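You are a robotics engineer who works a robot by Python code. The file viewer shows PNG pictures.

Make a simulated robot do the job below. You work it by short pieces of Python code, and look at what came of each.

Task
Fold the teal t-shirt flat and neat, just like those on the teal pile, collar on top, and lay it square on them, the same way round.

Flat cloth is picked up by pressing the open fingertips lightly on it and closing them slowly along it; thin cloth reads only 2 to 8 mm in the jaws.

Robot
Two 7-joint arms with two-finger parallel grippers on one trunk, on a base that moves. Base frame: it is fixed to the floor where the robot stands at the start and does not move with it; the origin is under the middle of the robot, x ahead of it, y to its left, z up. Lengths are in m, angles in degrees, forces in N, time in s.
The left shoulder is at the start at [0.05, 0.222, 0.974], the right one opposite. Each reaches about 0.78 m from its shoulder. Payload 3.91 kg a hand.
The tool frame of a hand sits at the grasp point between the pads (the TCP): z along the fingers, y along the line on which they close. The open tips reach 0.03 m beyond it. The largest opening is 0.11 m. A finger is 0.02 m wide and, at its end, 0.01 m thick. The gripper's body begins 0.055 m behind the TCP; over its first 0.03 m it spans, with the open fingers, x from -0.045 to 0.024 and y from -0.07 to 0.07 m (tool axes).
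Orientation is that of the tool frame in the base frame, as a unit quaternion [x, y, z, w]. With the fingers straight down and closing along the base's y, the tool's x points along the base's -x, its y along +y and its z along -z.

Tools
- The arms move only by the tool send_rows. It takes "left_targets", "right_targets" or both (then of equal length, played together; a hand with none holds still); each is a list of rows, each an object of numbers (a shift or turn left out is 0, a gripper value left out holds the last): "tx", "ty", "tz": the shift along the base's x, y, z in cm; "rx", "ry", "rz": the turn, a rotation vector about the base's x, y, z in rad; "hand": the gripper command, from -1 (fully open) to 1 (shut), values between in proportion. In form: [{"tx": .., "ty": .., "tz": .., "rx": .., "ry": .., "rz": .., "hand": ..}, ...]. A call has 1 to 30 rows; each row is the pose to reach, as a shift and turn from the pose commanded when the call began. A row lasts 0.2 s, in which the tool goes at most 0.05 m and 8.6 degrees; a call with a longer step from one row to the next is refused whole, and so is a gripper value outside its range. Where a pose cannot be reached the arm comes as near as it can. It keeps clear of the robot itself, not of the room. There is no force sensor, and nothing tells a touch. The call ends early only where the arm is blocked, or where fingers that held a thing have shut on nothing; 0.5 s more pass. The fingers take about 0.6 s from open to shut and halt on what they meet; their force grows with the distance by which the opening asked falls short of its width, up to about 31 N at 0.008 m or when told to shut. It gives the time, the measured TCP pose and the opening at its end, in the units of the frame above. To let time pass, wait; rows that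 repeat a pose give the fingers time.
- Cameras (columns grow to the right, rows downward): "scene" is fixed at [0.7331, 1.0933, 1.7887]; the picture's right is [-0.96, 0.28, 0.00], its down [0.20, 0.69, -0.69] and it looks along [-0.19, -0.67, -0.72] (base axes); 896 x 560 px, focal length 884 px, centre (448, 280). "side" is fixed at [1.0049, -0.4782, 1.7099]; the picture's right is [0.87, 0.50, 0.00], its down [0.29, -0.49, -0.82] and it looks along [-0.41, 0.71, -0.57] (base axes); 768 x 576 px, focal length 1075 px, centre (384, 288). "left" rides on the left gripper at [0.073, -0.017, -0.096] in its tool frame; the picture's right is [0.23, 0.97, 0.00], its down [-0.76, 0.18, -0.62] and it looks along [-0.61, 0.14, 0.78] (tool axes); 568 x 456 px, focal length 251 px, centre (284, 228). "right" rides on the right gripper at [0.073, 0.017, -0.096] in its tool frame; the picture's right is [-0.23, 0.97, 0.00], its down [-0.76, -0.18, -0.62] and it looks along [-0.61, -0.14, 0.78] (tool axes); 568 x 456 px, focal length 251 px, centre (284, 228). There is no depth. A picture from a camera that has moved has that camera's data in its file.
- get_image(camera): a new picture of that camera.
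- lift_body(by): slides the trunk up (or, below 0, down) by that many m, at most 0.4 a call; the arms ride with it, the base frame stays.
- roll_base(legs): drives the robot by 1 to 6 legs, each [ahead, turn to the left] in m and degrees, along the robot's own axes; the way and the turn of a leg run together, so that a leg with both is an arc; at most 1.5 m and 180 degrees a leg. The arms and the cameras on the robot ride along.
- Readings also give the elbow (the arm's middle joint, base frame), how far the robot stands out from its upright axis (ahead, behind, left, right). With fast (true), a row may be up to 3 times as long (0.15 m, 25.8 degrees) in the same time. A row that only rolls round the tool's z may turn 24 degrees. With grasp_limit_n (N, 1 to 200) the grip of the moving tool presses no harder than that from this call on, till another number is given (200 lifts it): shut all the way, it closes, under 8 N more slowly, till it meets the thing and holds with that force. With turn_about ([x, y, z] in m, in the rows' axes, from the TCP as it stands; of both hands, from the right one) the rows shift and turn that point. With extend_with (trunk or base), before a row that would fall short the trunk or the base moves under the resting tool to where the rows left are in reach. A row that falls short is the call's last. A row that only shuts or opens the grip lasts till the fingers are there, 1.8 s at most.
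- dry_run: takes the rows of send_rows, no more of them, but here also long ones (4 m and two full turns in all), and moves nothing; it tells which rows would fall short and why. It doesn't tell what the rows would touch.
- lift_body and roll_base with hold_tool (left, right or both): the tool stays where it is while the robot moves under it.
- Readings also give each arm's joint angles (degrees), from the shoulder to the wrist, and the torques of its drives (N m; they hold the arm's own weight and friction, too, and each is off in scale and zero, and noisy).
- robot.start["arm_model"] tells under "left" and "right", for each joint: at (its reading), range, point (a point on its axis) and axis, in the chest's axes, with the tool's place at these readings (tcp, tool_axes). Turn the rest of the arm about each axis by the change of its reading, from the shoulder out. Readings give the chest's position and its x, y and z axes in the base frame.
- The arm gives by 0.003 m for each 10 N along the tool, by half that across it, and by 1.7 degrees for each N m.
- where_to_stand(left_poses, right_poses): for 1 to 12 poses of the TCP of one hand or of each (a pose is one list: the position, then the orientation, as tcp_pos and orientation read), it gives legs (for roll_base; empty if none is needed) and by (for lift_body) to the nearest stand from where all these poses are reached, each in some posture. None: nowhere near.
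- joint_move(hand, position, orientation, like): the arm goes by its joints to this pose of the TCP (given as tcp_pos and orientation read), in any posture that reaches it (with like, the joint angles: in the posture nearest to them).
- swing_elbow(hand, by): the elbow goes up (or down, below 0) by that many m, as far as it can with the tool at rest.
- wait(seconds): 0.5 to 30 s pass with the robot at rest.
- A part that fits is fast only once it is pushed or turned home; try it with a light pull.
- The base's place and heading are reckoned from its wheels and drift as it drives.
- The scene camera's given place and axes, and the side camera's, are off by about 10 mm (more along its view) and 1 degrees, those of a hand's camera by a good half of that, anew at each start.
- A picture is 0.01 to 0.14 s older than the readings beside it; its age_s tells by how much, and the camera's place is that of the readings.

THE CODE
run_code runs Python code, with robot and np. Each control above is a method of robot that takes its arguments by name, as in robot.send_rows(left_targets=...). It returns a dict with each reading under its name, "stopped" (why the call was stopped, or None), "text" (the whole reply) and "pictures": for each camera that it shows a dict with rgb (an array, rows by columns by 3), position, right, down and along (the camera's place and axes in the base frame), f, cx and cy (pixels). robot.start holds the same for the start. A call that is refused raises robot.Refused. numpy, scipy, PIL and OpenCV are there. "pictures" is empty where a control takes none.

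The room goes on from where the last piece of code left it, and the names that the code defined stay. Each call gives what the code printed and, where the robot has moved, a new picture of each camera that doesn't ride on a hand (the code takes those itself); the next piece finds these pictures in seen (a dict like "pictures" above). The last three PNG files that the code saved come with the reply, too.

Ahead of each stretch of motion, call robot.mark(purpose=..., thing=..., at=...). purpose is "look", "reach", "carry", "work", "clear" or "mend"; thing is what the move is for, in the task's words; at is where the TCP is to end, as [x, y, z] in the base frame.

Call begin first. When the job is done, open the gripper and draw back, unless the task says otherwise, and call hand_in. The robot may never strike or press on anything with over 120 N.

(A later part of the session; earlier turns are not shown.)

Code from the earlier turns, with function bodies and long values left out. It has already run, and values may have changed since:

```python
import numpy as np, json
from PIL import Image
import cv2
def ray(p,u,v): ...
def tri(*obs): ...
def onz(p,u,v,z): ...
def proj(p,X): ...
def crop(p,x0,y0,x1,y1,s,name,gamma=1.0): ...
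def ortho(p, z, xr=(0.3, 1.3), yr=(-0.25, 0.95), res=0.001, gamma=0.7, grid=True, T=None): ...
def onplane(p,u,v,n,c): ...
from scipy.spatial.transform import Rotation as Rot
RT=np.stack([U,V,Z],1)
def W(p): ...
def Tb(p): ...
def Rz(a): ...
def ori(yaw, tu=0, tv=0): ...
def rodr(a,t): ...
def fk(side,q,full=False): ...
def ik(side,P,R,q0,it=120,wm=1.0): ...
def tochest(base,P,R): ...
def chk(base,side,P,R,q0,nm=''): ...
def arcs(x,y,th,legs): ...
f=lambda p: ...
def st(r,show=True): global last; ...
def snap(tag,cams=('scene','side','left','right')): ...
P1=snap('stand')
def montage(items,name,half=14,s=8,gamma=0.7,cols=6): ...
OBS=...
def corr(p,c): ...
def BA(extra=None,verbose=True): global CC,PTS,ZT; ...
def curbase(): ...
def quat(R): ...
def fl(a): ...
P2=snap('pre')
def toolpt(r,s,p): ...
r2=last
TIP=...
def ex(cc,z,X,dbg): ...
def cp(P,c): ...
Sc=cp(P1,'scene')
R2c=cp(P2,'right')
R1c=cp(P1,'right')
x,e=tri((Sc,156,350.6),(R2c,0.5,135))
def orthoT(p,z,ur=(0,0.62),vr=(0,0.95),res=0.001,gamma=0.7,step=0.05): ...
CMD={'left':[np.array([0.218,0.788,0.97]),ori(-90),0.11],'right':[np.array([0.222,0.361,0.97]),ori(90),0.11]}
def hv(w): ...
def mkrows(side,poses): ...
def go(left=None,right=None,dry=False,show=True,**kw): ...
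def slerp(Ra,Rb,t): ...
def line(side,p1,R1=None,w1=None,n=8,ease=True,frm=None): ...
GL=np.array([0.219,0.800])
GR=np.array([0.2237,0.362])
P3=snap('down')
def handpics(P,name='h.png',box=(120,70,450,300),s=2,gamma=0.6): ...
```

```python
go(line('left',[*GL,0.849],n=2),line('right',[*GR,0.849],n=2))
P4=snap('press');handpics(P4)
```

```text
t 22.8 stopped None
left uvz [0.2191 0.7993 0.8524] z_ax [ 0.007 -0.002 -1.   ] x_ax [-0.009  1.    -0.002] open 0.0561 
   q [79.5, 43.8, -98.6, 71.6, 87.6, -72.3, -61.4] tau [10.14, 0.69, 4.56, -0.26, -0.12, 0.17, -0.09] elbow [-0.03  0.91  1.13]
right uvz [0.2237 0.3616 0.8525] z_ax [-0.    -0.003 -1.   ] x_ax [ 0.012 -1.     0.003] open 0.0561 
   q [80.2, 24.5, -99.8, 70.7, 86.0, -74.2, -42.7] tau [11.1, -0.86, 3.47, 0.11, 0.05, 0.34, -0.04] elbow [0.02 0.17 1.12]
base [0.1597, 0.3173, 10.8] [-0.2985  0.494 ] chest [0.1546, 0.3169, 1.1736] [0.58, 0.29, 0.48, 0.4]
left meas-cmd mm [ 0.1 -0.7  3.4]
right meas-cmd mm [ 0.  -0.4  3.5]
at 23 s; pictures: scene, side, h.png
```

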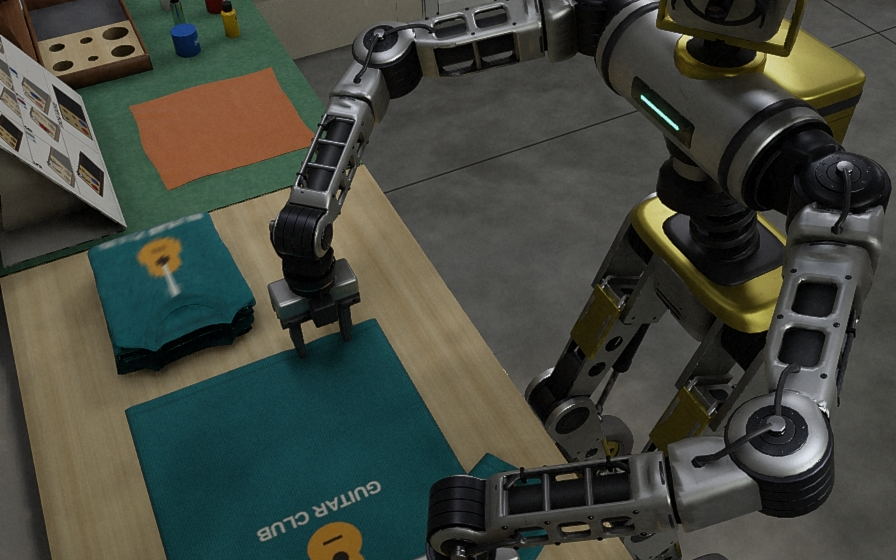

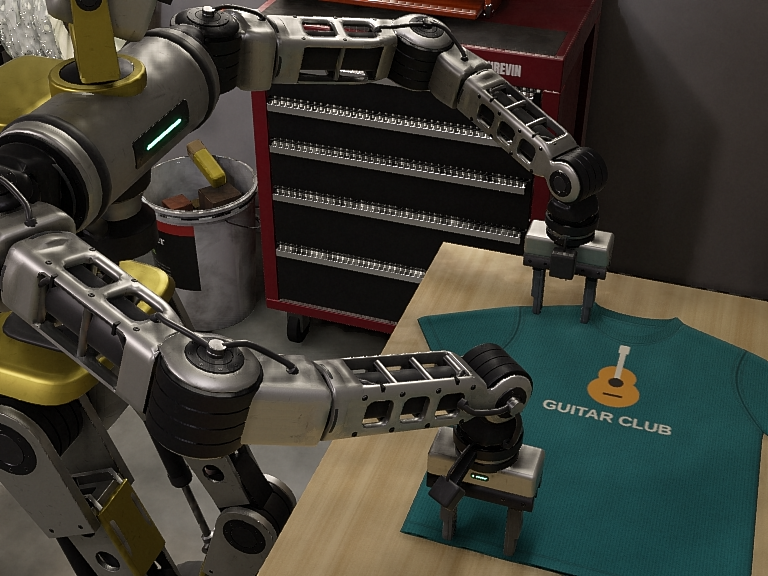

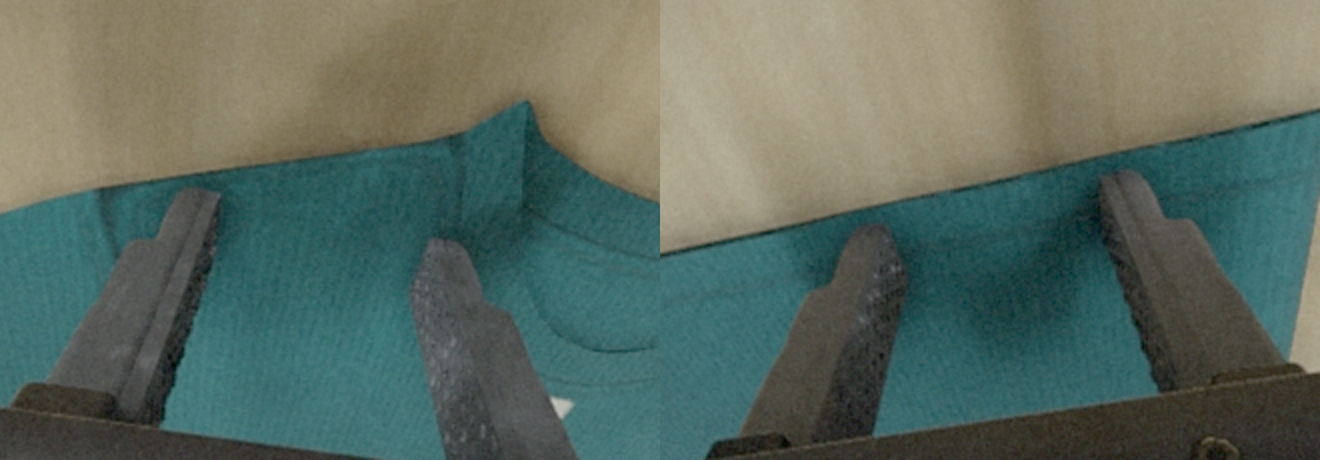

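```python
ws=[0.05,0.044,0.038,0.032,0.026,0.02,0.014,0.007,0.0]
go([(CMD['left'][0],CMD['left'][1],w) for w in ws],[(CMD['right'][0],CMD['right'][1],w) for w in ws])
P5=snap('closed');handpics(P5)
```

```text
t 30.8 stopped None
left uvz [0.2192 0.7993 0.8525] z_ax [ 0.003 -0.003 -1.   ] x_ax [-0.01   1.    -0.003] open 0.0046 
   q [79.4, 43.8, -98.3, 71.4, 87.7, -72.5, -61.5] tau [10.23, 1.42, 4.01, 0.07, -0.08, -0.16, -0.07] elbow [-0.03  0.91  1.13]
right uvz [0.2238 0.3622 0.8527] z_ax [ 0.003  0.005 -1.   ] x_ax [ 0.012 -1.    -0.005] open 0.0079 
   q [80.1, 24.8, -99.6, 71.1, 85.8, -73.8, -42.6] tau [11.4, 0.45, 3.16, -0.09, 0.05, -0.09, -0.07] elbow [0.02 0.17 1.12]
base [0.1597, 0.3173, 10.8] [-0.2985  0.494 ] chest [0.1548, 0.317, 1.1734] [0.58, 0.29, 0.48, 0.4]
left meas-cmd mm [ 0.2 -0.7  3.5]
right meas-cmd mm [0.1 0.2 3.7]
at 31 s; pictures: scene, side, h.png
```

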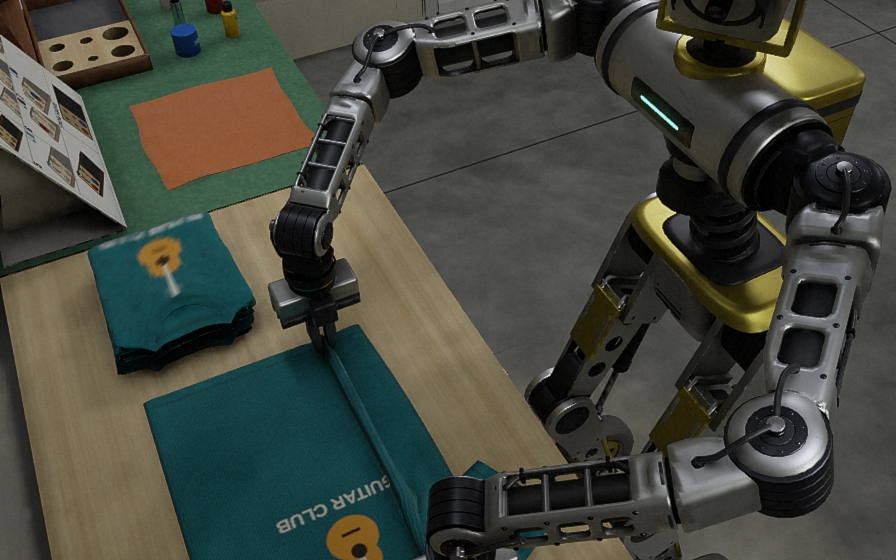

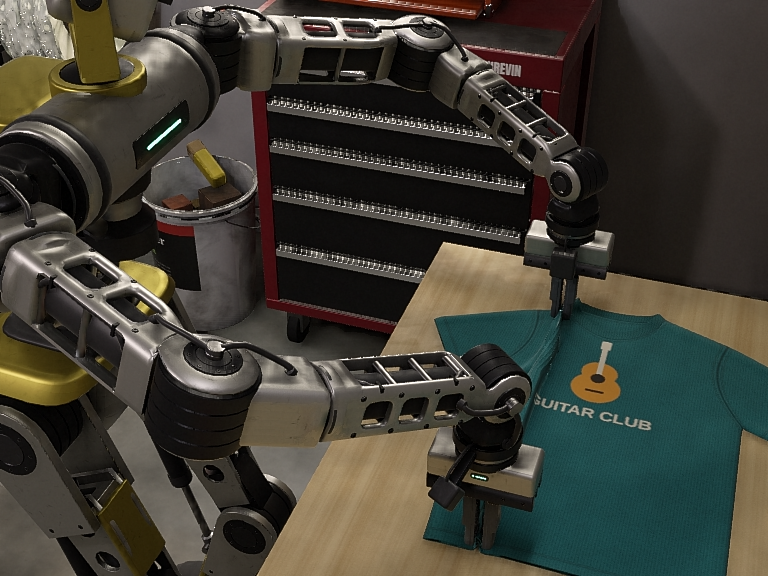

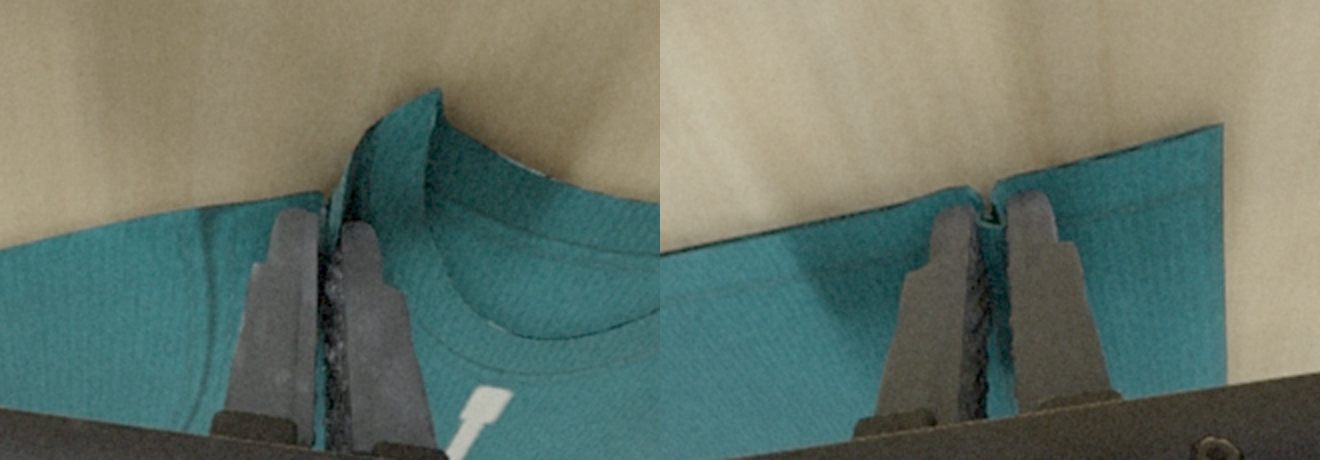

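```python
robot.mark(purpose='work',thing='teal t-shirt (fold both sides under)',at=fl(W([0.15,0.80,1.25])))
go(line('left',[0.215,0.801,1.05],n=10),line('right',[0.2197,0.361,1.05],n=10))
P6=snap('lift1');handpics(P6,box=(0,0,568,320),s=1.3)
```

```text
t 33.4 stopped None
left uvz [0.2155 0.8007 1.0502] z_ax [-0.002 -0.004 -1.   ] x_ax [-0.01   1.    -0.004] open 0.0046 
   q [99.2, 47.3, -91.5, 77.1, 95.1, -96.5, -59.9] tau [12.4, -0.16, 6.11, -0.4, -0.15, 0.1, -0.09] elbow [-0.04  0.92  1.21]
right uvz [0.22   0.3615 1.0503] z_ax [-0.002 -0.001 -1.   ] x_ax [ 0.015 -1.     0.001] open 0.0043 
   q [99.6, 27.7, -92.2, 76.8, 97.8, -94.3, -40.9] tau [14.61, -0.28, 4.82, -0.49, 0.01, -0.02, -0.02] elbow [0.02 0.16 1.22]
base [0.1597, 0.3173, 10.8] [-0.2985  0.494 ] chest [0.1557, 0.3173, 1.172] [0.58, 0.29, 0.49, 0.41]
left meas-cmd mm [ 0.5 -0.3  0.2]
right meas-cmd mm [0.3 0.5 0.3]
at 33 s; pictures: scene, side, h.png
```

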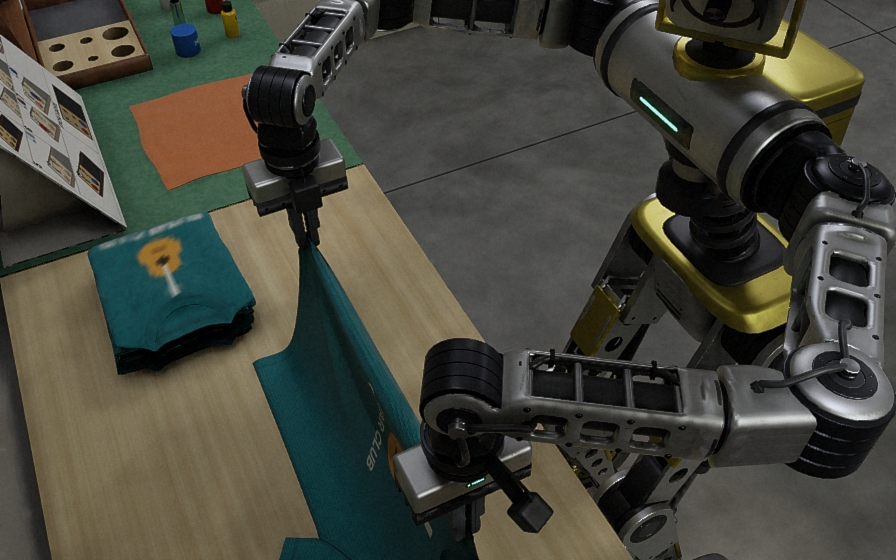

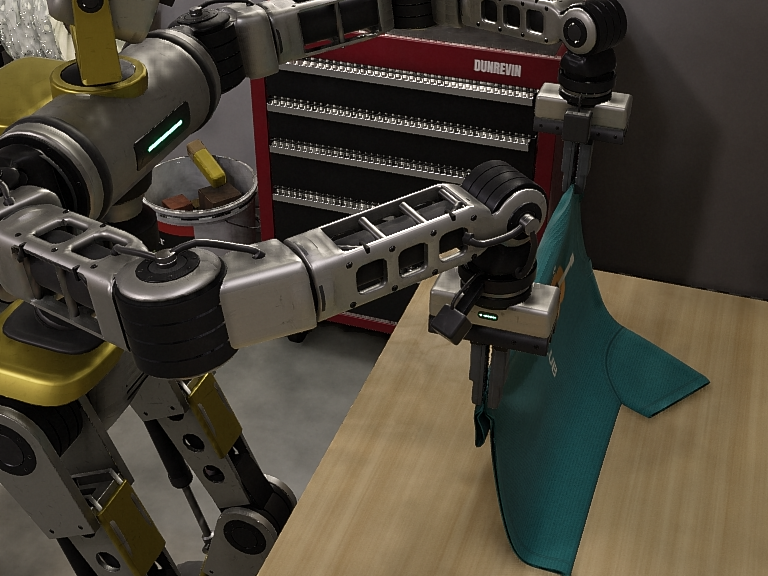

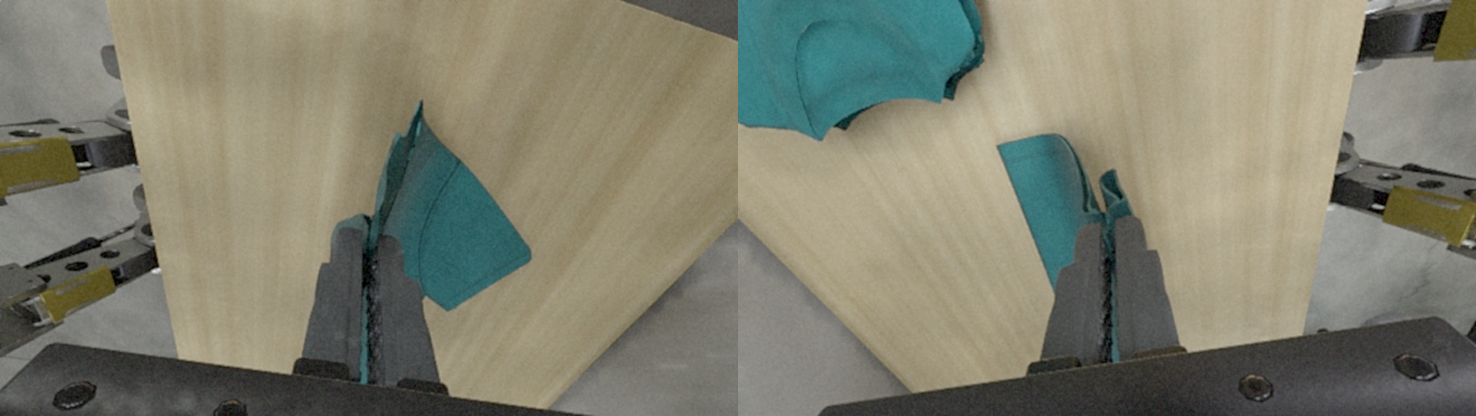

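```python
crop(P6['side'],440,330,640,576,4,'a.png',0.5)
crop(P6['scene'],230,200,480,560,3,'b.png',0.5)
handpics(P6,box=(180,60,420,260),s=3,gamma=0.5)
x,e=tri((cp(P6,'scene'),253.5,362),(cp(P6,'right'),(998-738)/1.3,145/1.3));print(Tb(x),e)
print(Tb(onz(cp(P6,'side'),709,381,0.824)),Tb(onz(cp(P6,'side'),650,417,0.824)),Tb(onz(cp(P6,'side'),622,403,0.824)))
```

```text
[0.3226 0.3479 0.8217] [0.0004, 0.0004]
[0.4287 0.7195 0.824 ] [0.3676 0.6243 0.824 ] [0.331  0.6388 0.824 ]
at 33 s; pictures: a.png, b.png, h.png
```

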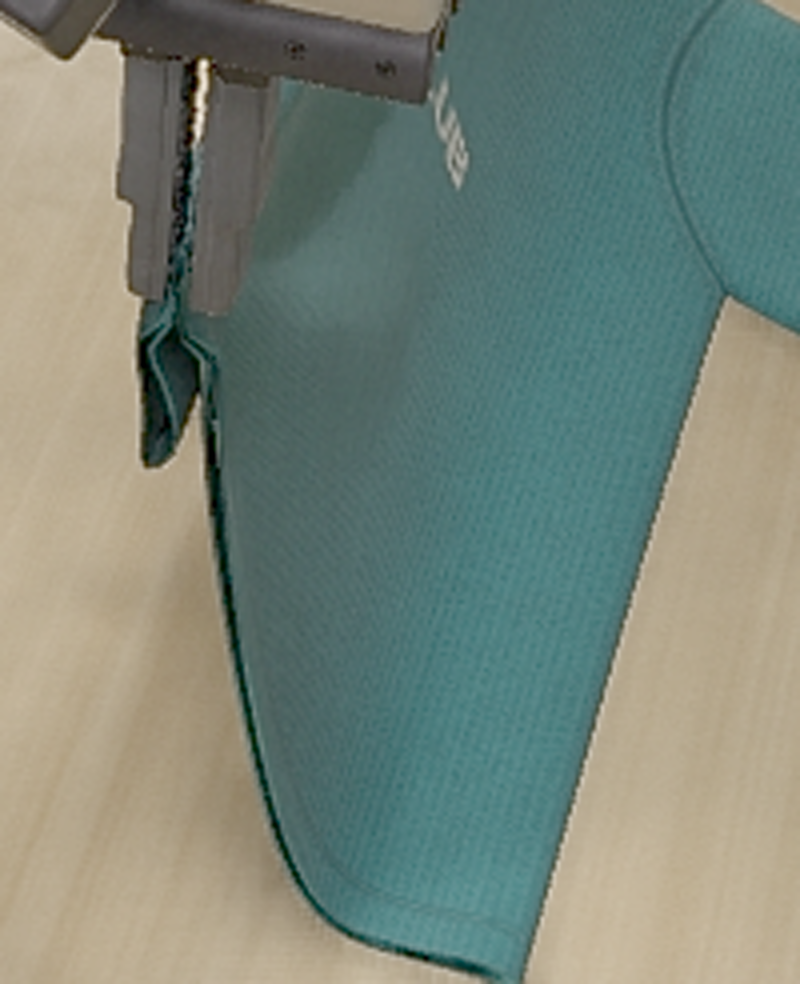

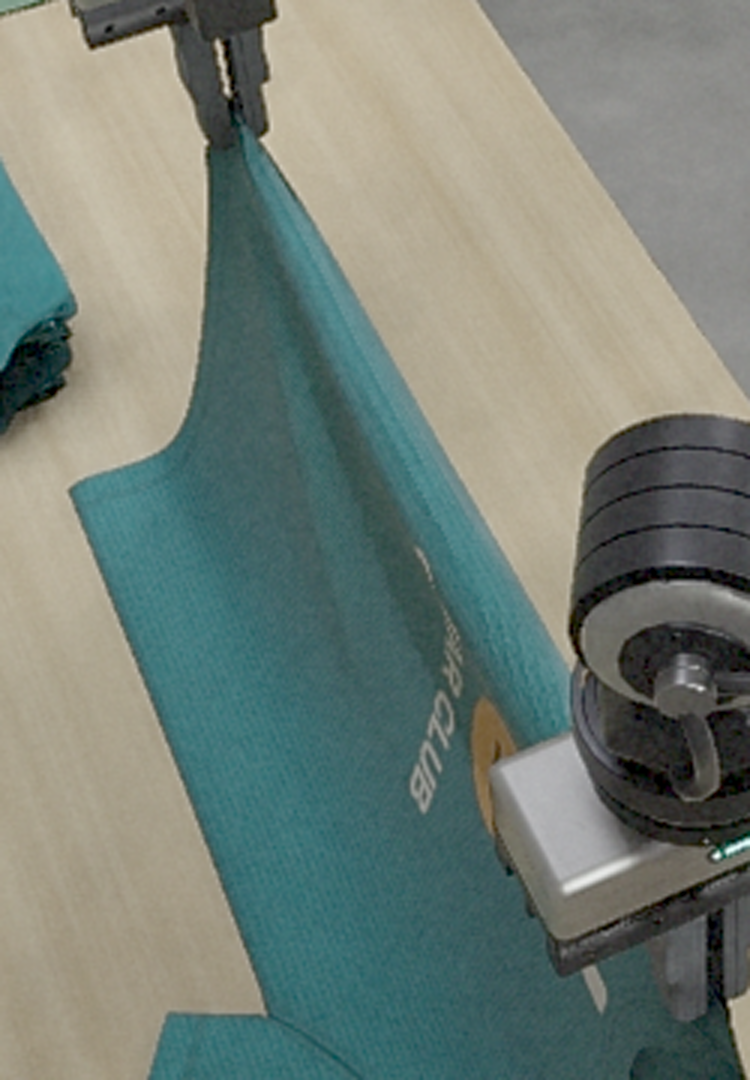

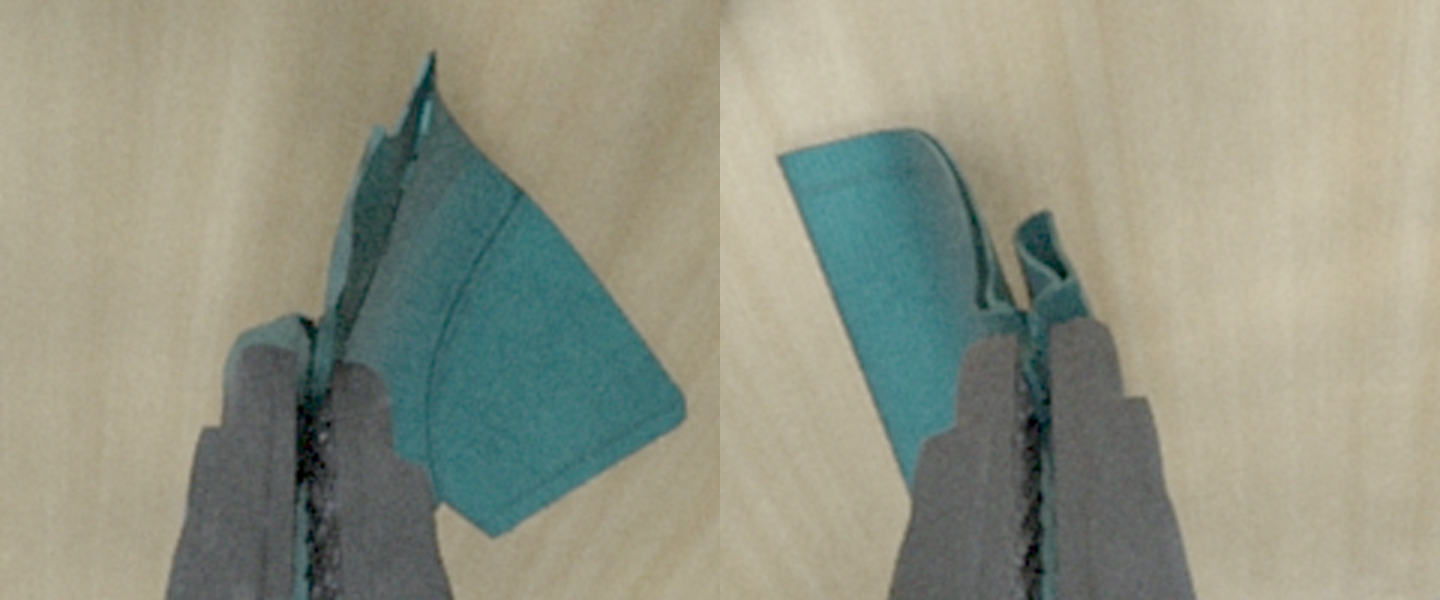

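```python
def sideview(p,v,ur=(0.05,0.45),zr=(0.8,1.1),res=0.0005,gamma=0.5,step=0.05):
    us=np.arange(ur[0],ur[1],res)+res/2;zs=np.arange(zr[1],zr[0],-res)-res/2
    Uu,Zz=np.meshgrid(us,zs)
    Pw=W(np.stack([Uu,np.full_like(Uu,v),Zz],-1));uv=proj(p,Pw).astype(np.float32)
    im=cv2.remap(p['rgb'],uv[...,0]-0.5,uv[...,1]-0.5,cv2.INTER_CUBIC)
    im=(255*(im/255.)**gamma).astype(np.uint8);ov=im.copy()
    for x in np.arange(np.ceil(ur[0]/step)*step,ur[1],step):
        c=int(round((x-ur[0])/res));cv2.line(ov,(c,0),(c,im.shape[0]),(255,255,0),1)
        for a in (im,ov): cv2.putText(a,f'{x:.2f}',(c+2,12),0,0.4,(255,0,0),1)
    for z in np.arange(0.822,zr[1],step):
        r=int(round((zr[1]-z)/res));cv2.line(ov,(0,r),(im.shape[1],r),(255,255,0),1)
        for a in (im,ov): cv2.putText(a,f'{z-0.822:.2f}',(2,r-2),0,0.4,(255,0,0),1)
    return cv2.addWeighted(im,0.75,ov,0.25,0)
Image.fromarray(np.hstack([sideview(cp(P6,c),0.348,(0.13,0.37)) for c in ('side','scene')])).save('a.png')
import importlib,shutil
print([m for m in ('numba','mujoco','torch','jax','matplotlib') if importlib.util.find_spec(m)],shutil.which('gcc'),shutil.which('cc'))
import os;print(os.cpu_count())
```

```text
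['mujoco'] None None
2
at 33 s; pictures: a.png
```

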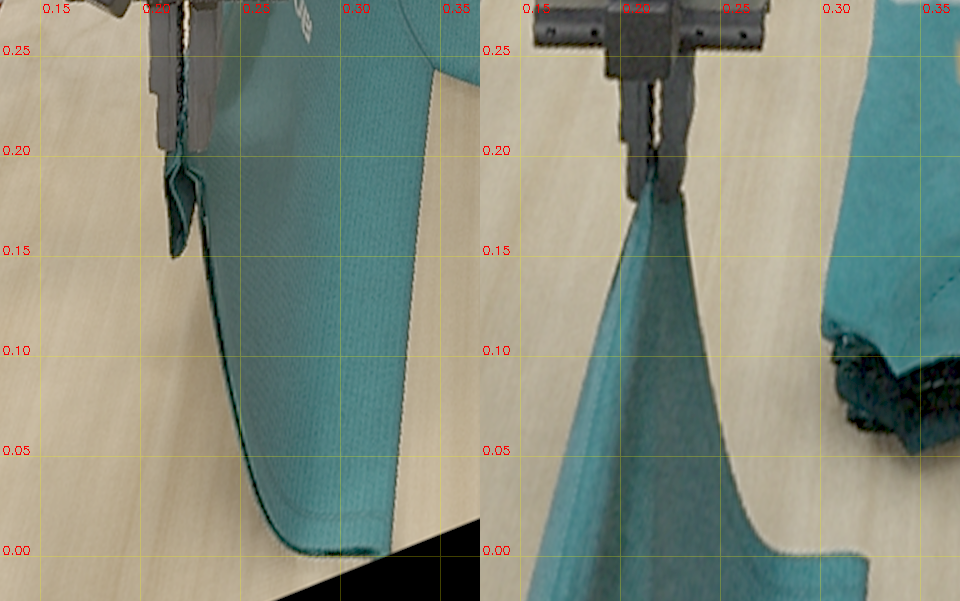

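```python
ZS=0.822
YAW={'left':-89.4,'right':90.6};VH={'left':0.802,'right':0.360};DU={'left':-0.0023,'right':0.0023}
def tp(side,u,h,tu,w=None,dv=0):
    R=ori(YAW[side],tu);return (np.array([u+DU[side],VH[side]+dv,ZS+h])-0.03*R[:,2],R,w)
def path1(knots,n,ease=0.6):
    from scipy.interpolate import PchipInterpolator,CubicSpline
    K=np.array(knots,float);d=np.r_[0,np.cumsum(np.hypot(*np.diff(K[:,:2],axis=0).T))];d/=d[-1]
    f=PchipInterpolator(d,K);t=np.arange(1,n+1)/n;t=(1-ease)*t+ease*(3*t*t-2*t**3)
    Q=f(t);return [[tp(s,*q) for q in Q] for s in ('left','right')]
Lp,Rp=path1([(0.2173,0.198,0),(0.17,0.30,12),(0.055,0.385,28)],16)
go(Lp,Rp,dry=True)
L2_,R2_=path1([(0.055,0.385,28),(0.31,0.17,28)],6);L3_,R3_=path1([(0.31,0.17,28),(0.11,0.012,45)],6)
go(Lp+L2_+L3_,Rp+R2_+R3_,dry=True)
```

```text
every row is in reach
every row is in reach
at 34 s; pictures: scene, side
```

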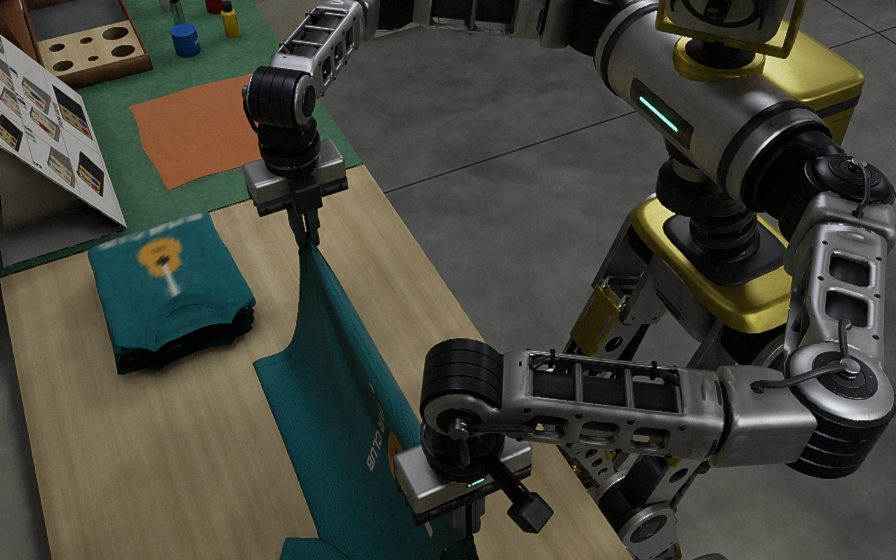

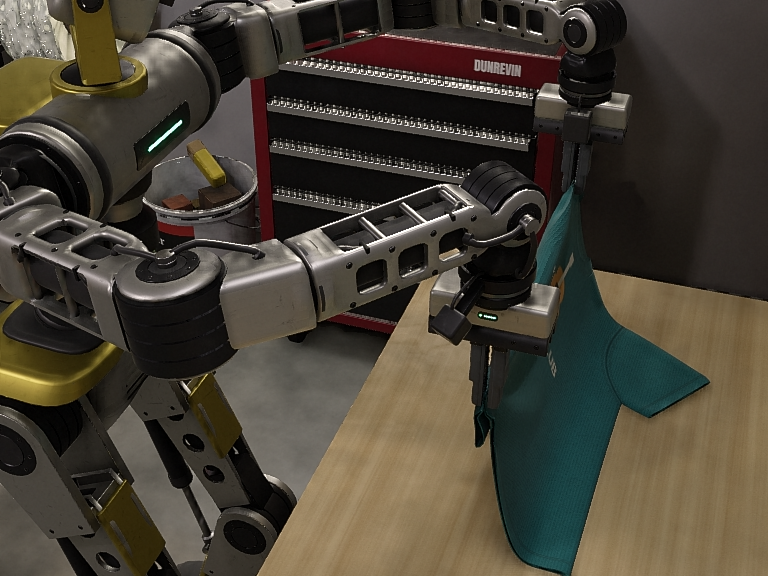

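```python
go(Lp,Rp)
P7=snap('top');handpics(P7,box=(0,0,568,320),s=1.3)
```

```text
t 37.8 stopped None
left uvz [0.0387 0.8019 1.2329] z_ax [ 0.464 -0.002 -0.886] x_ax [-0.009  1.    -0.007] open 0.0046 
   q [121.8, 74.0, -72.0, 122.2, 103.4, -107.5, -39.3] tau [5.27, -3.85, 4.31, -2.79, -0.53, 0.24, -0.13] elbow [-0.18  1.    1.23]
right uvz [0.043  0.3603 1.2337] z_ax [ 0.468 -0.003 -0.884] x_ax [ 0.01  -1.     0.009] open 0.0043 
   q [126.3, 42.9, -76.8, 122.0, 105.5, -102.9, -8.8] tau [8.45, -1.28, 3.35, -3.39, -0.38, -0.11, -0.05] elbow [-0.06  0.09  1.31]
base [0.1597, 0.3173, 10.8] [-0.2985  0.494 ] chest [0.1556, 0.3173, 1.1733] [0.37, 0.29, 0.57, 0.48]
left meas-cmd mm [ 0.1 -0.1 -0.6]
right meas-cmd mm [-0.2  0.3  0.2]
at 38 s; pictures: scene, side, h.png
```

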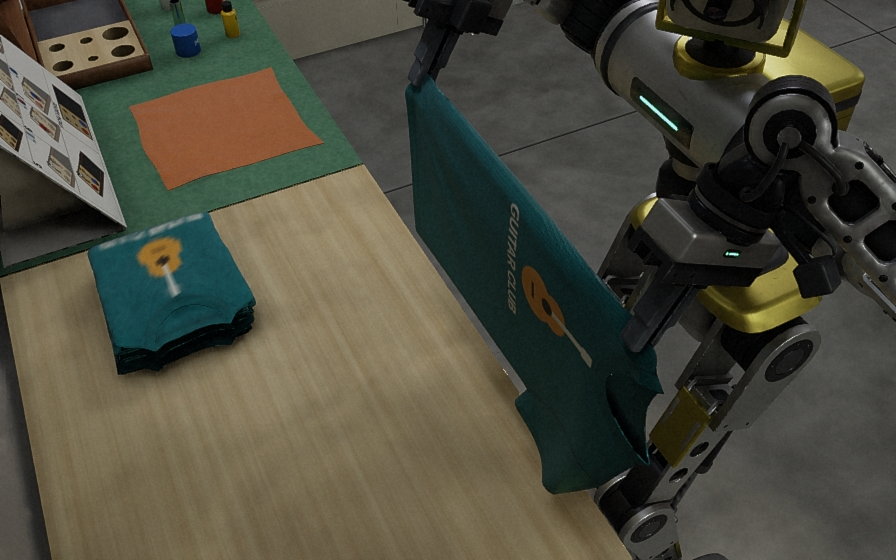

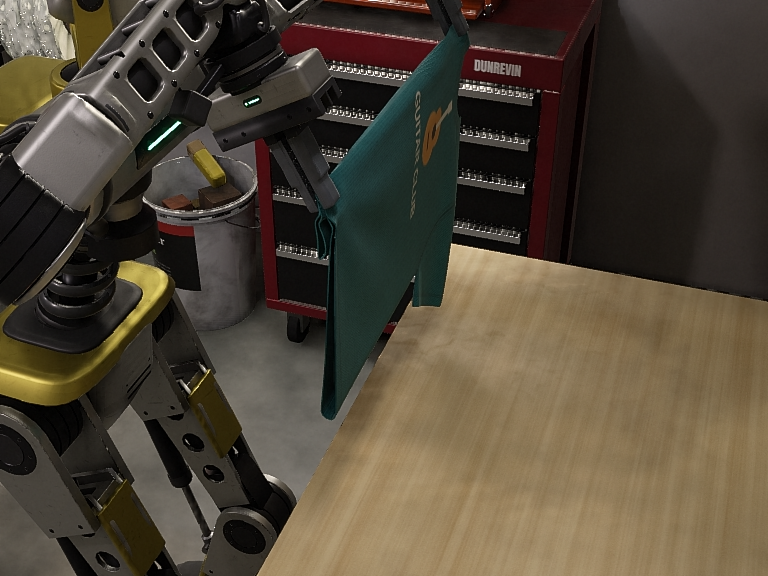

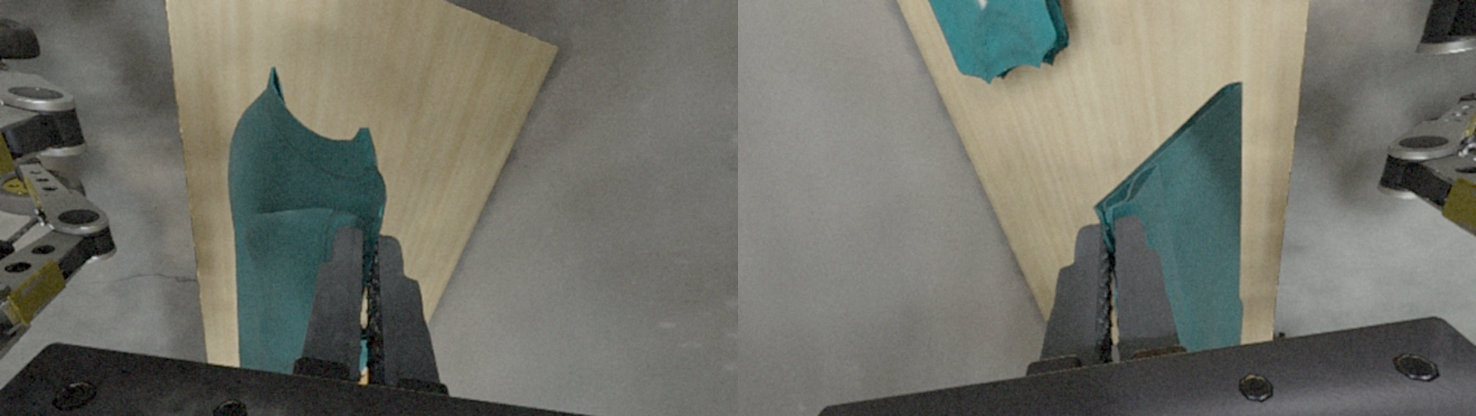

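```python
S7,D7=cp(P7,'scene'),cp(P7,'side')
for nm,a,b in (('tip',(551,493),(440,306)),('cuff',(516,404),(413,304)),('hem',(415,230),(330,419))):
    x,e=tri((S7,*a),(D7,*b));print(nm,Tb(x)-[0,0,ZS],e)
crop(P7['scene'],480,300,700,520,4,'a.png',0.5);crop(P7['side'],290,150,490,430,4,'b.png',0.5)
```

```text
tip [0.0653 0.7228 0.0299] [0.0016, 0.0016]
cuff [0.0606 0.6284 0.0934] [0.0026, 0.0026]
hem [0.065  0.3418 0.143 ] [0.0023, 0.0023]
at 38 s; pictures: a.png, b.png
```

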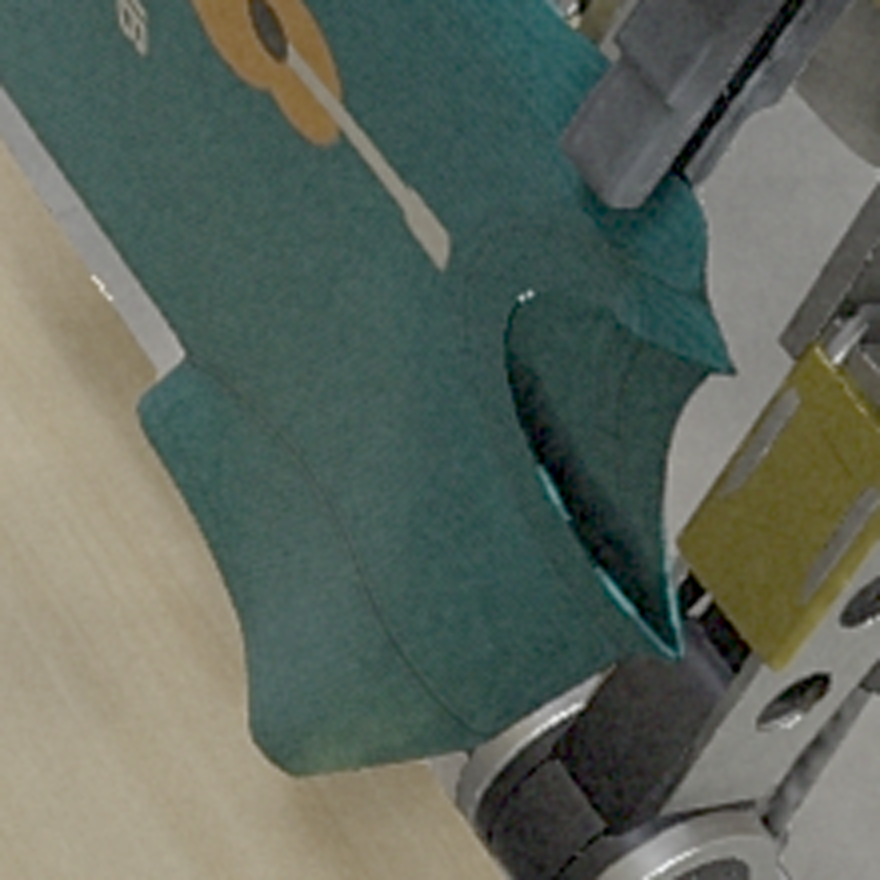

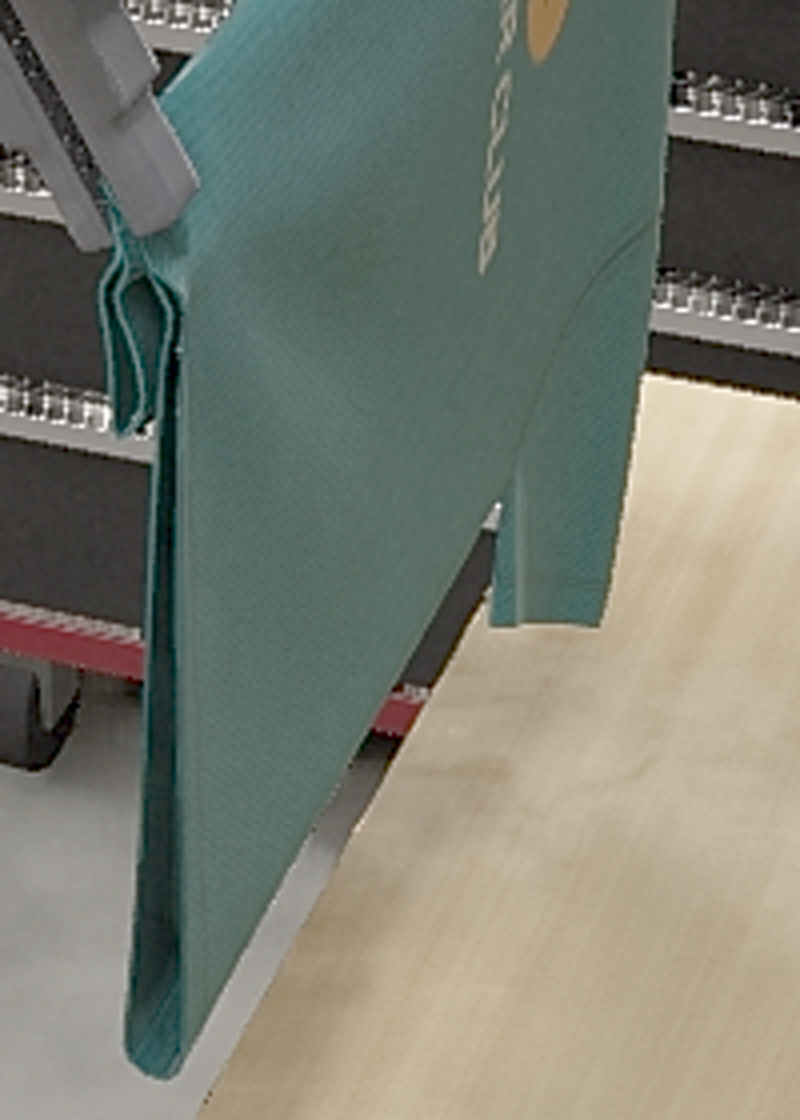

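```python
def simchain(length,path,Lb=0.017,mu=0.45,l=0.006,x0=None,clamp=None,steps_per=0.003,floor=None):
    N=int(round(length/l))+1;l=length/(N-1);B=Lb**3
    path=np.array(path,float);d=np.r_[0,np.cumsum(np.hypot(*np.diff(path[:,:2],axis=0).T))]
    ss=np.r_[np.arange(0,d[-1],steps_per),d[-1]];Pp=np.stack([np.interp(ss,d,path[:,k]) for k in range(2)],1)
    x=np.stack([np.full(N,Pp[0,0]),Pp[0,1]-l*np.arange(N)],1) if x0 is None else x0.copy()
    D2=np.zeros((N-2,N))
    for i in range(N-2): D2[i,i:i+3]=[1,-2,1]
    KB=np.kron(B/l**3*D2.T@D2,np.eye(2));ks=3000.;kc=200.;eps=1e-4;out=[];fn=np.zeros(N);ii=np.arange(N-1)
    for P in Pp:
        xp=x.copy();x[0]=P
        zf=np.zeros(N) if floor is None else floor(x)
        for outer in range(2):
          def E(x):
            e=np.linalg.norm(np.diff(x,axis=0),axis=1)-l;pen=np.minimum(x[:,1]-zf,0);du=x[:,0]-xp[:,0]
            return 0.5*x.ravel()@KB@x.ravel()+0.5*ks*(e@e)+l*x[:,1].sum()+0.5*kc*(pen@pen)+mu*(fn*np.sqrt(du*du+eps**2)).sum()+0.5*0.002*((x-xp)**2).sum()
          for it in range(40):
            dx=np.diff(x,axis=0);ln=np.linalg.norm(dx,axis=1);t=dx/ln[:,None];e=ln-l
            g=(KB@x.ravel()).reshape(N,2);f=ks*e[:,None]*t;g[1:]+=f;g[:-1]-=f;g[:,1]+=l
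            pen=np.minimum(x[:,1]-zf,0);g[:,1]+=kc*pen;du=x[:,0]-xp[:,0];sq=np.sqrt(du*du+eps**2);g[:,0]+=mu*fn*du/sq;g+=0.002*(x-xp)
            H=KB.copy().reshape(N,2,N,2);tt=t[:,:,None]*t[:,None,:];Ke=ks*(tt+np.maximum(e/ln,0)[:,None,None]*(np.eye(2)-tt))
            H[ii,:,ii,:]+=Ke;H[ii+1,:,ii+1,:]+=Ke;H[ii,:,ii+1,:]-=Ke;H[ii+1,:,ii,:]-=Ke
            jj=np.arange(N);H[jj,1,jj,1]+=kc*(pen<0)+0.002;H[jj,0,jj,0]+=mu*fn/sq+0.002
            H=H.reshape(2*N,2*N);s=np.zeros(2*N);s[2:]=-np.linalg.solve(H[2:,2:],g.ravel()[2:]);s=s.reshape(N,2)
            a=min(1,0.004/np.abs(s).max());E0=E(x)
            while a>1e-4 and E(x+a*s)>E0: a*=0.5
            x=x+a*s
            if np.abs(s).max()<3e-6: break
          fn=-kc*np.minimum(x[:,1]-zf,0)
        out.append(x.copy())
    return out
def draw(outs,name,ur=(0,0.36),zr=(-0.01,0.25),s=2000,every=6):
    ims=[]
    for out in outs:
        im=np.full((int((zr[1]-zr[0])*s),int((ur[1]-ur[0])*s),3),255,np.uint8)
        for u in np.arange(0,1,0.05): cv2.line(im,(int((u-ur[0])*s),0),(int((u-ur[0])*s),5000),(220,220,220),1);cv2.line(im,(0,int((zr[1]-u)*s)),(5000,int((zr[1]-u)*s)),(220,220,220),1)
        for k in list(range(0,len(out),every))+[len(out)-1]:
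            x=out[k];c=k/len(out);cv2.polylines(im,[np.stack([(x[:,0]-ur[0])*s,(zr[1]-x[:,1])*s],1).astype(np.int32)],False,(int(255*c),0,int(255*(1-c))),1,cv2.LINE_AA)
        ims.append(im)
    Image.fromarray(np.hstack(ims)).save(name)
import time;t0=time.time()
def fl2(x):
    k=np.argmax(x[:,0]);z=np.zeros(len(x));z[:k]=0.004*(x[:k,0]>x[-1,0]);return z
pa=[(0.19,0.26),(0.32,0.16),(0.28,0.168),(0.255,0.155),(0.11,0.012)]
o1=simchain(0.25,pa,floor=fl2);o2=simchain(0.25,pa,Lb=0.024,mu=0.35,floor=fl2)
for o in (o1,o2): print([round(x[-1,0],3) for x in o[::8]],o[-1][:,0].max(),o[-1][:,1].max())
draw([o1,o2],'a.png');print(time.time()-t0)
```

```text
[np.float64(0.19), np.float64(0.199), np.float64(0.199), np.float64(0.199), np.float64(0.199), np.float64(0.199), np.float64(0.199), np.float64(0.199), np.float64(0.199), np.float64(0.199), np.float64(0.199), np.float64(0.199), np.float64(0.199), np.float64(0.199), np.float64(0.199), np.float64(0.199), np.float64(0.199), np.float64(0.199), np.float64(0.199)] 0.27348342419848737 0.014207459313347371
[np.float64(0.19), np.float64(0.199), np.float64(0.199), np.float64(0.198), np.float64(0.198), np.float64(0.198), np.float64(0.198), np.float64(0.199), np.float64(0.199), np.float64(0.198), np.float64(0.198), np.float64(0.197), np.float64(0.197), np.float64(0.197), np.float64(0.197), np.float64(0.197), np.float64(0.197), np.float64(0.197), np.float64(0.197)] 0.26991066312545803 0.0214091874411932
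0.5399734973907471
at 38 s; pictures: a.png
```

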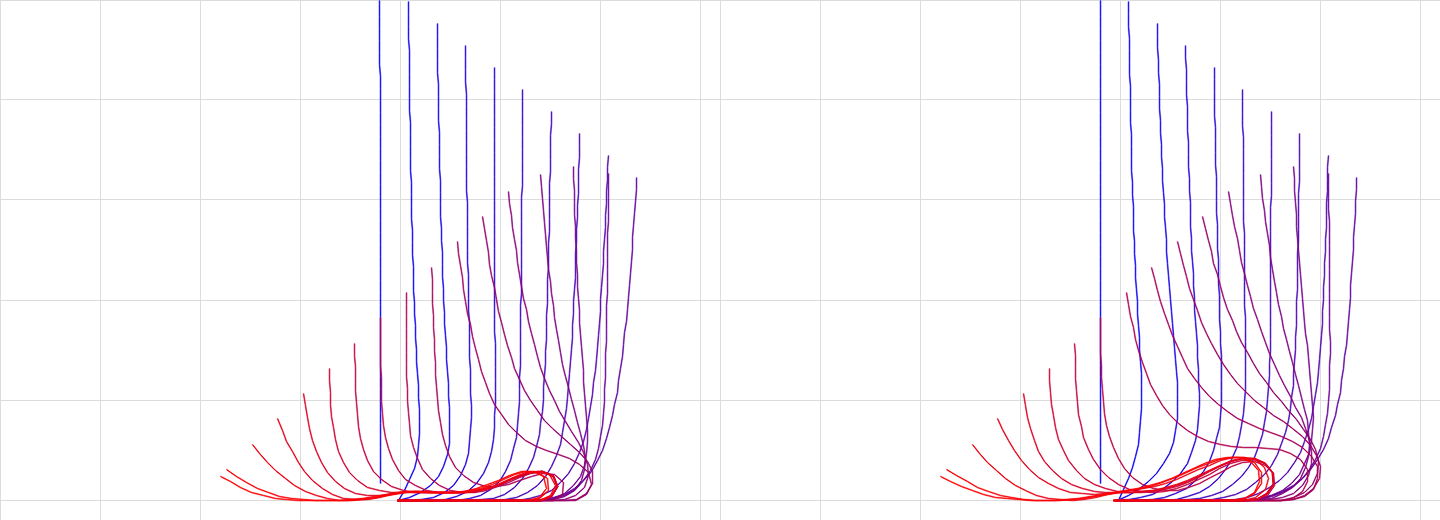

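```python
outs=[]
for pa in ([(0.19,0.26),(0.312,0.162),(0.27,0.172),(0.225,0.152),(0.17,0.095),(0.11,0.012)],):
    for Lb in (0.017,0.022):
        o1=simchain(0.25,pa,Lb=Lb,floor=fl2);o3=simchain(0.165,pa[2:],Lb=Lb,floor=lambda x:np.full(len(x),0.004));o4=simchain(0.062,pa[2:],Lb=Lb)
        print([round(float(x[-1,0]),3) for x in o1[::8]],[round(float(x[:,0].max()),3) for x in o1[60::8]],o1[-1][:,0].max(),o3[-1][-1],o4[-1][-1])
        outs+=[o1,o3+o4]
draw(outs,'a.png',ur=(0.08,0.33),s=1500)
```

```text
[0.19, 0.199, 0.199, 0.199, 0.199, 0.199, 0.199, 0.199, 0.199, 0.199, 0.198, 0.198, 0.198, 0.198, 0.198, 0.198, 0.198, 0.198, 0.198] [0.294, 0.286, 0.287, 0.284, 0.277, 0.267, 0.267, 0.267, 0.267, 0.267, 0.267] 0.2668430862731287 [0.26666645 0.00397054] [ 0.14641715 -0.00026416]
[0.19, 0.199, 0.199, 0.199, 0.198, 0.198, 0.198, 0.198, 0.198, 0.198, 0.198, 0.197, 0.197, 0.197, 0.197, 0.197, 0.197, 0.197, 0.197] [0.296, 0.288, 0.288, 0.287, 0.287, 0.277, 0.265, 0.265, 0.265, 0.265, 0.266] 0.27017325203079 [0.27328493 0.00397054] [ 1.69579126e-01 -2.87374292e-05]
at 38 s; pictures: a.png
```

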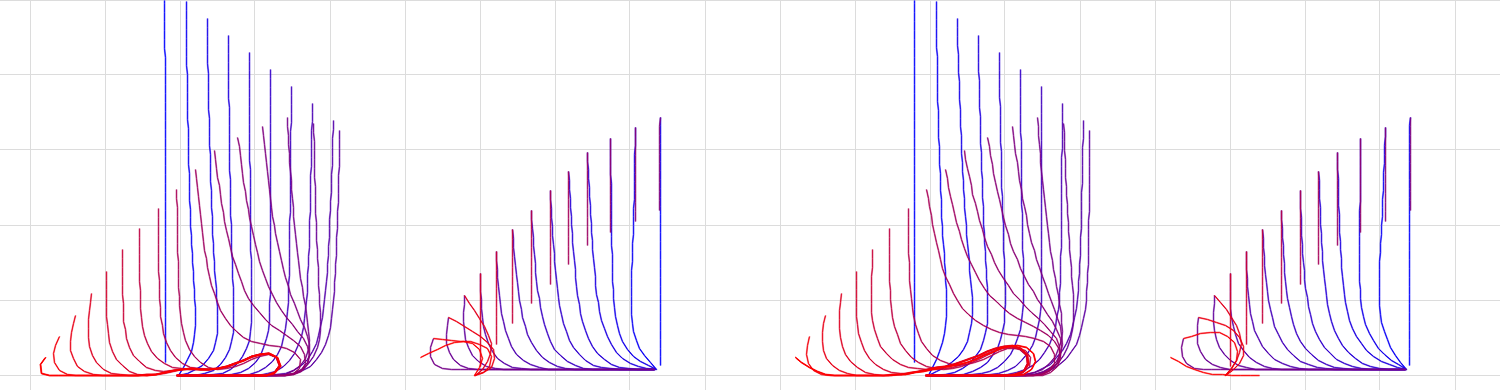

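```python
robot.mark(purpose='work',thing='teal t-shirt (lay the far side down, to be folded under)',at=fl(W([0.30,0.80,1.01])))
Lp,Rp=path1([(0.055,0.385,28),(0.072,0.356,27),(0.185,0.262,24),(0.315,0.16,20)],18,0.5)
go(Lp,Rp)
P8=snap('rev');handpics(P8,box=(0,0,568,320),s=1.3)
```

```text
t 42.4 stopped None
left uvz [0.3026 0.8021 1.0102] z_ax [ 0.343  0.003 -0.939] x_ax [-0.008  1.     0.   ] open 0.0046 
   q [93.4, 44.1, -92.4, 71.2, 82.9, -72.9, -61.7] tau [14.1, -0.2, 6.29, -0.87, -0.28, 0.23, -0.12] elbow [-0.03  0.91  1.18]
right uvz [0.3069 0.3604 1.0101] z_ax [ 0.345  0.001 -0.939] x_ax [ 0.011 -1.     0.003] open 0.0043 
   q [94.3, 25.4, -93.9, 71.1, 79.5, -75.4, -42.6] tau [16.26, 0.83, 5.22, -0.63, -0.21, 0.15, -0.04] elbow [0.03 0.17 1.19]
base [0.1597, 0.3173, 10.8] [-0.2985  0.494 ] chest [0.1556, 0.3173, 1.1713] [0.64, 0.29, 0.48, 0.4]
left meas-cmd mm [0.2 0.1 0. ]
right meas-cmd mm [-0.1  0.4 -0.1]
at 42 s; pictures: scene, side, h.png
```

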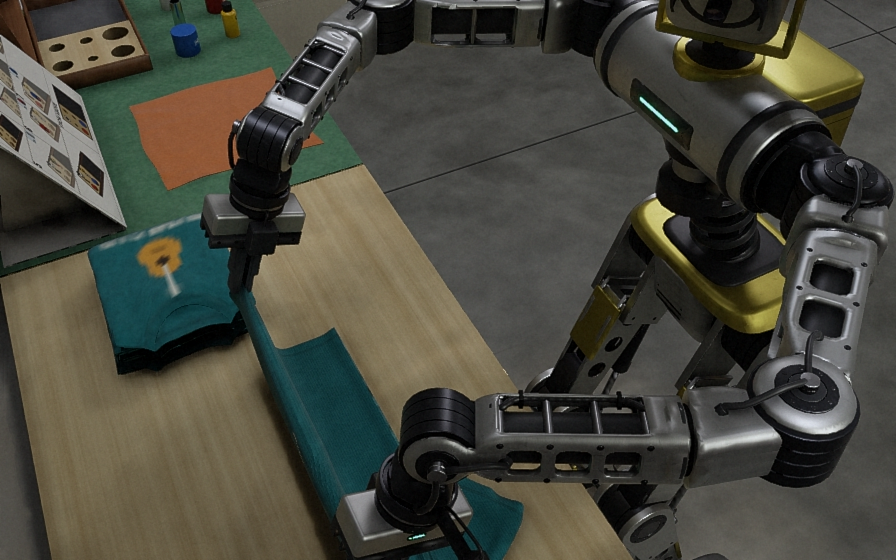

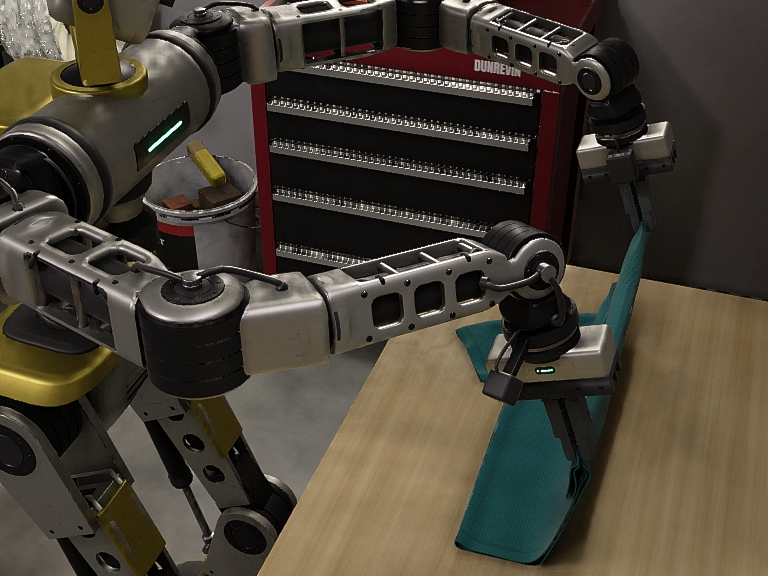

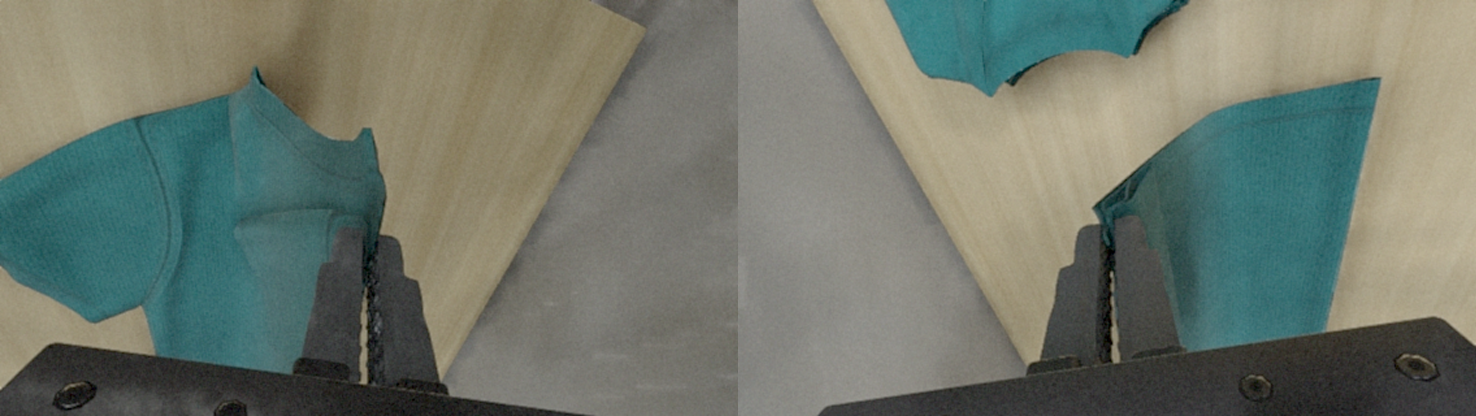

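```python
Image.fromarray(np.hstack([orthoT(cp(P8,'left'),0.826,(0.03,0.4),(0.55,0.9),0.0007),orthoT(cp(P8,'right'),0.826,(0.03,0.4),(0.28,0.55),0.0007)])).save('a.png')
Image.fromarray(np.vstack([orthoT(cp(P8,c),0.826,(0.03,0.4),(0.28,0.9),0.0007) for c in ('scene','side')])).save('b.png')
crop(P8['left'],0,20,330,300,3,'c.png',0.5)
```

```text
at 42 s; pictures: a.png, b.png, c.png
```

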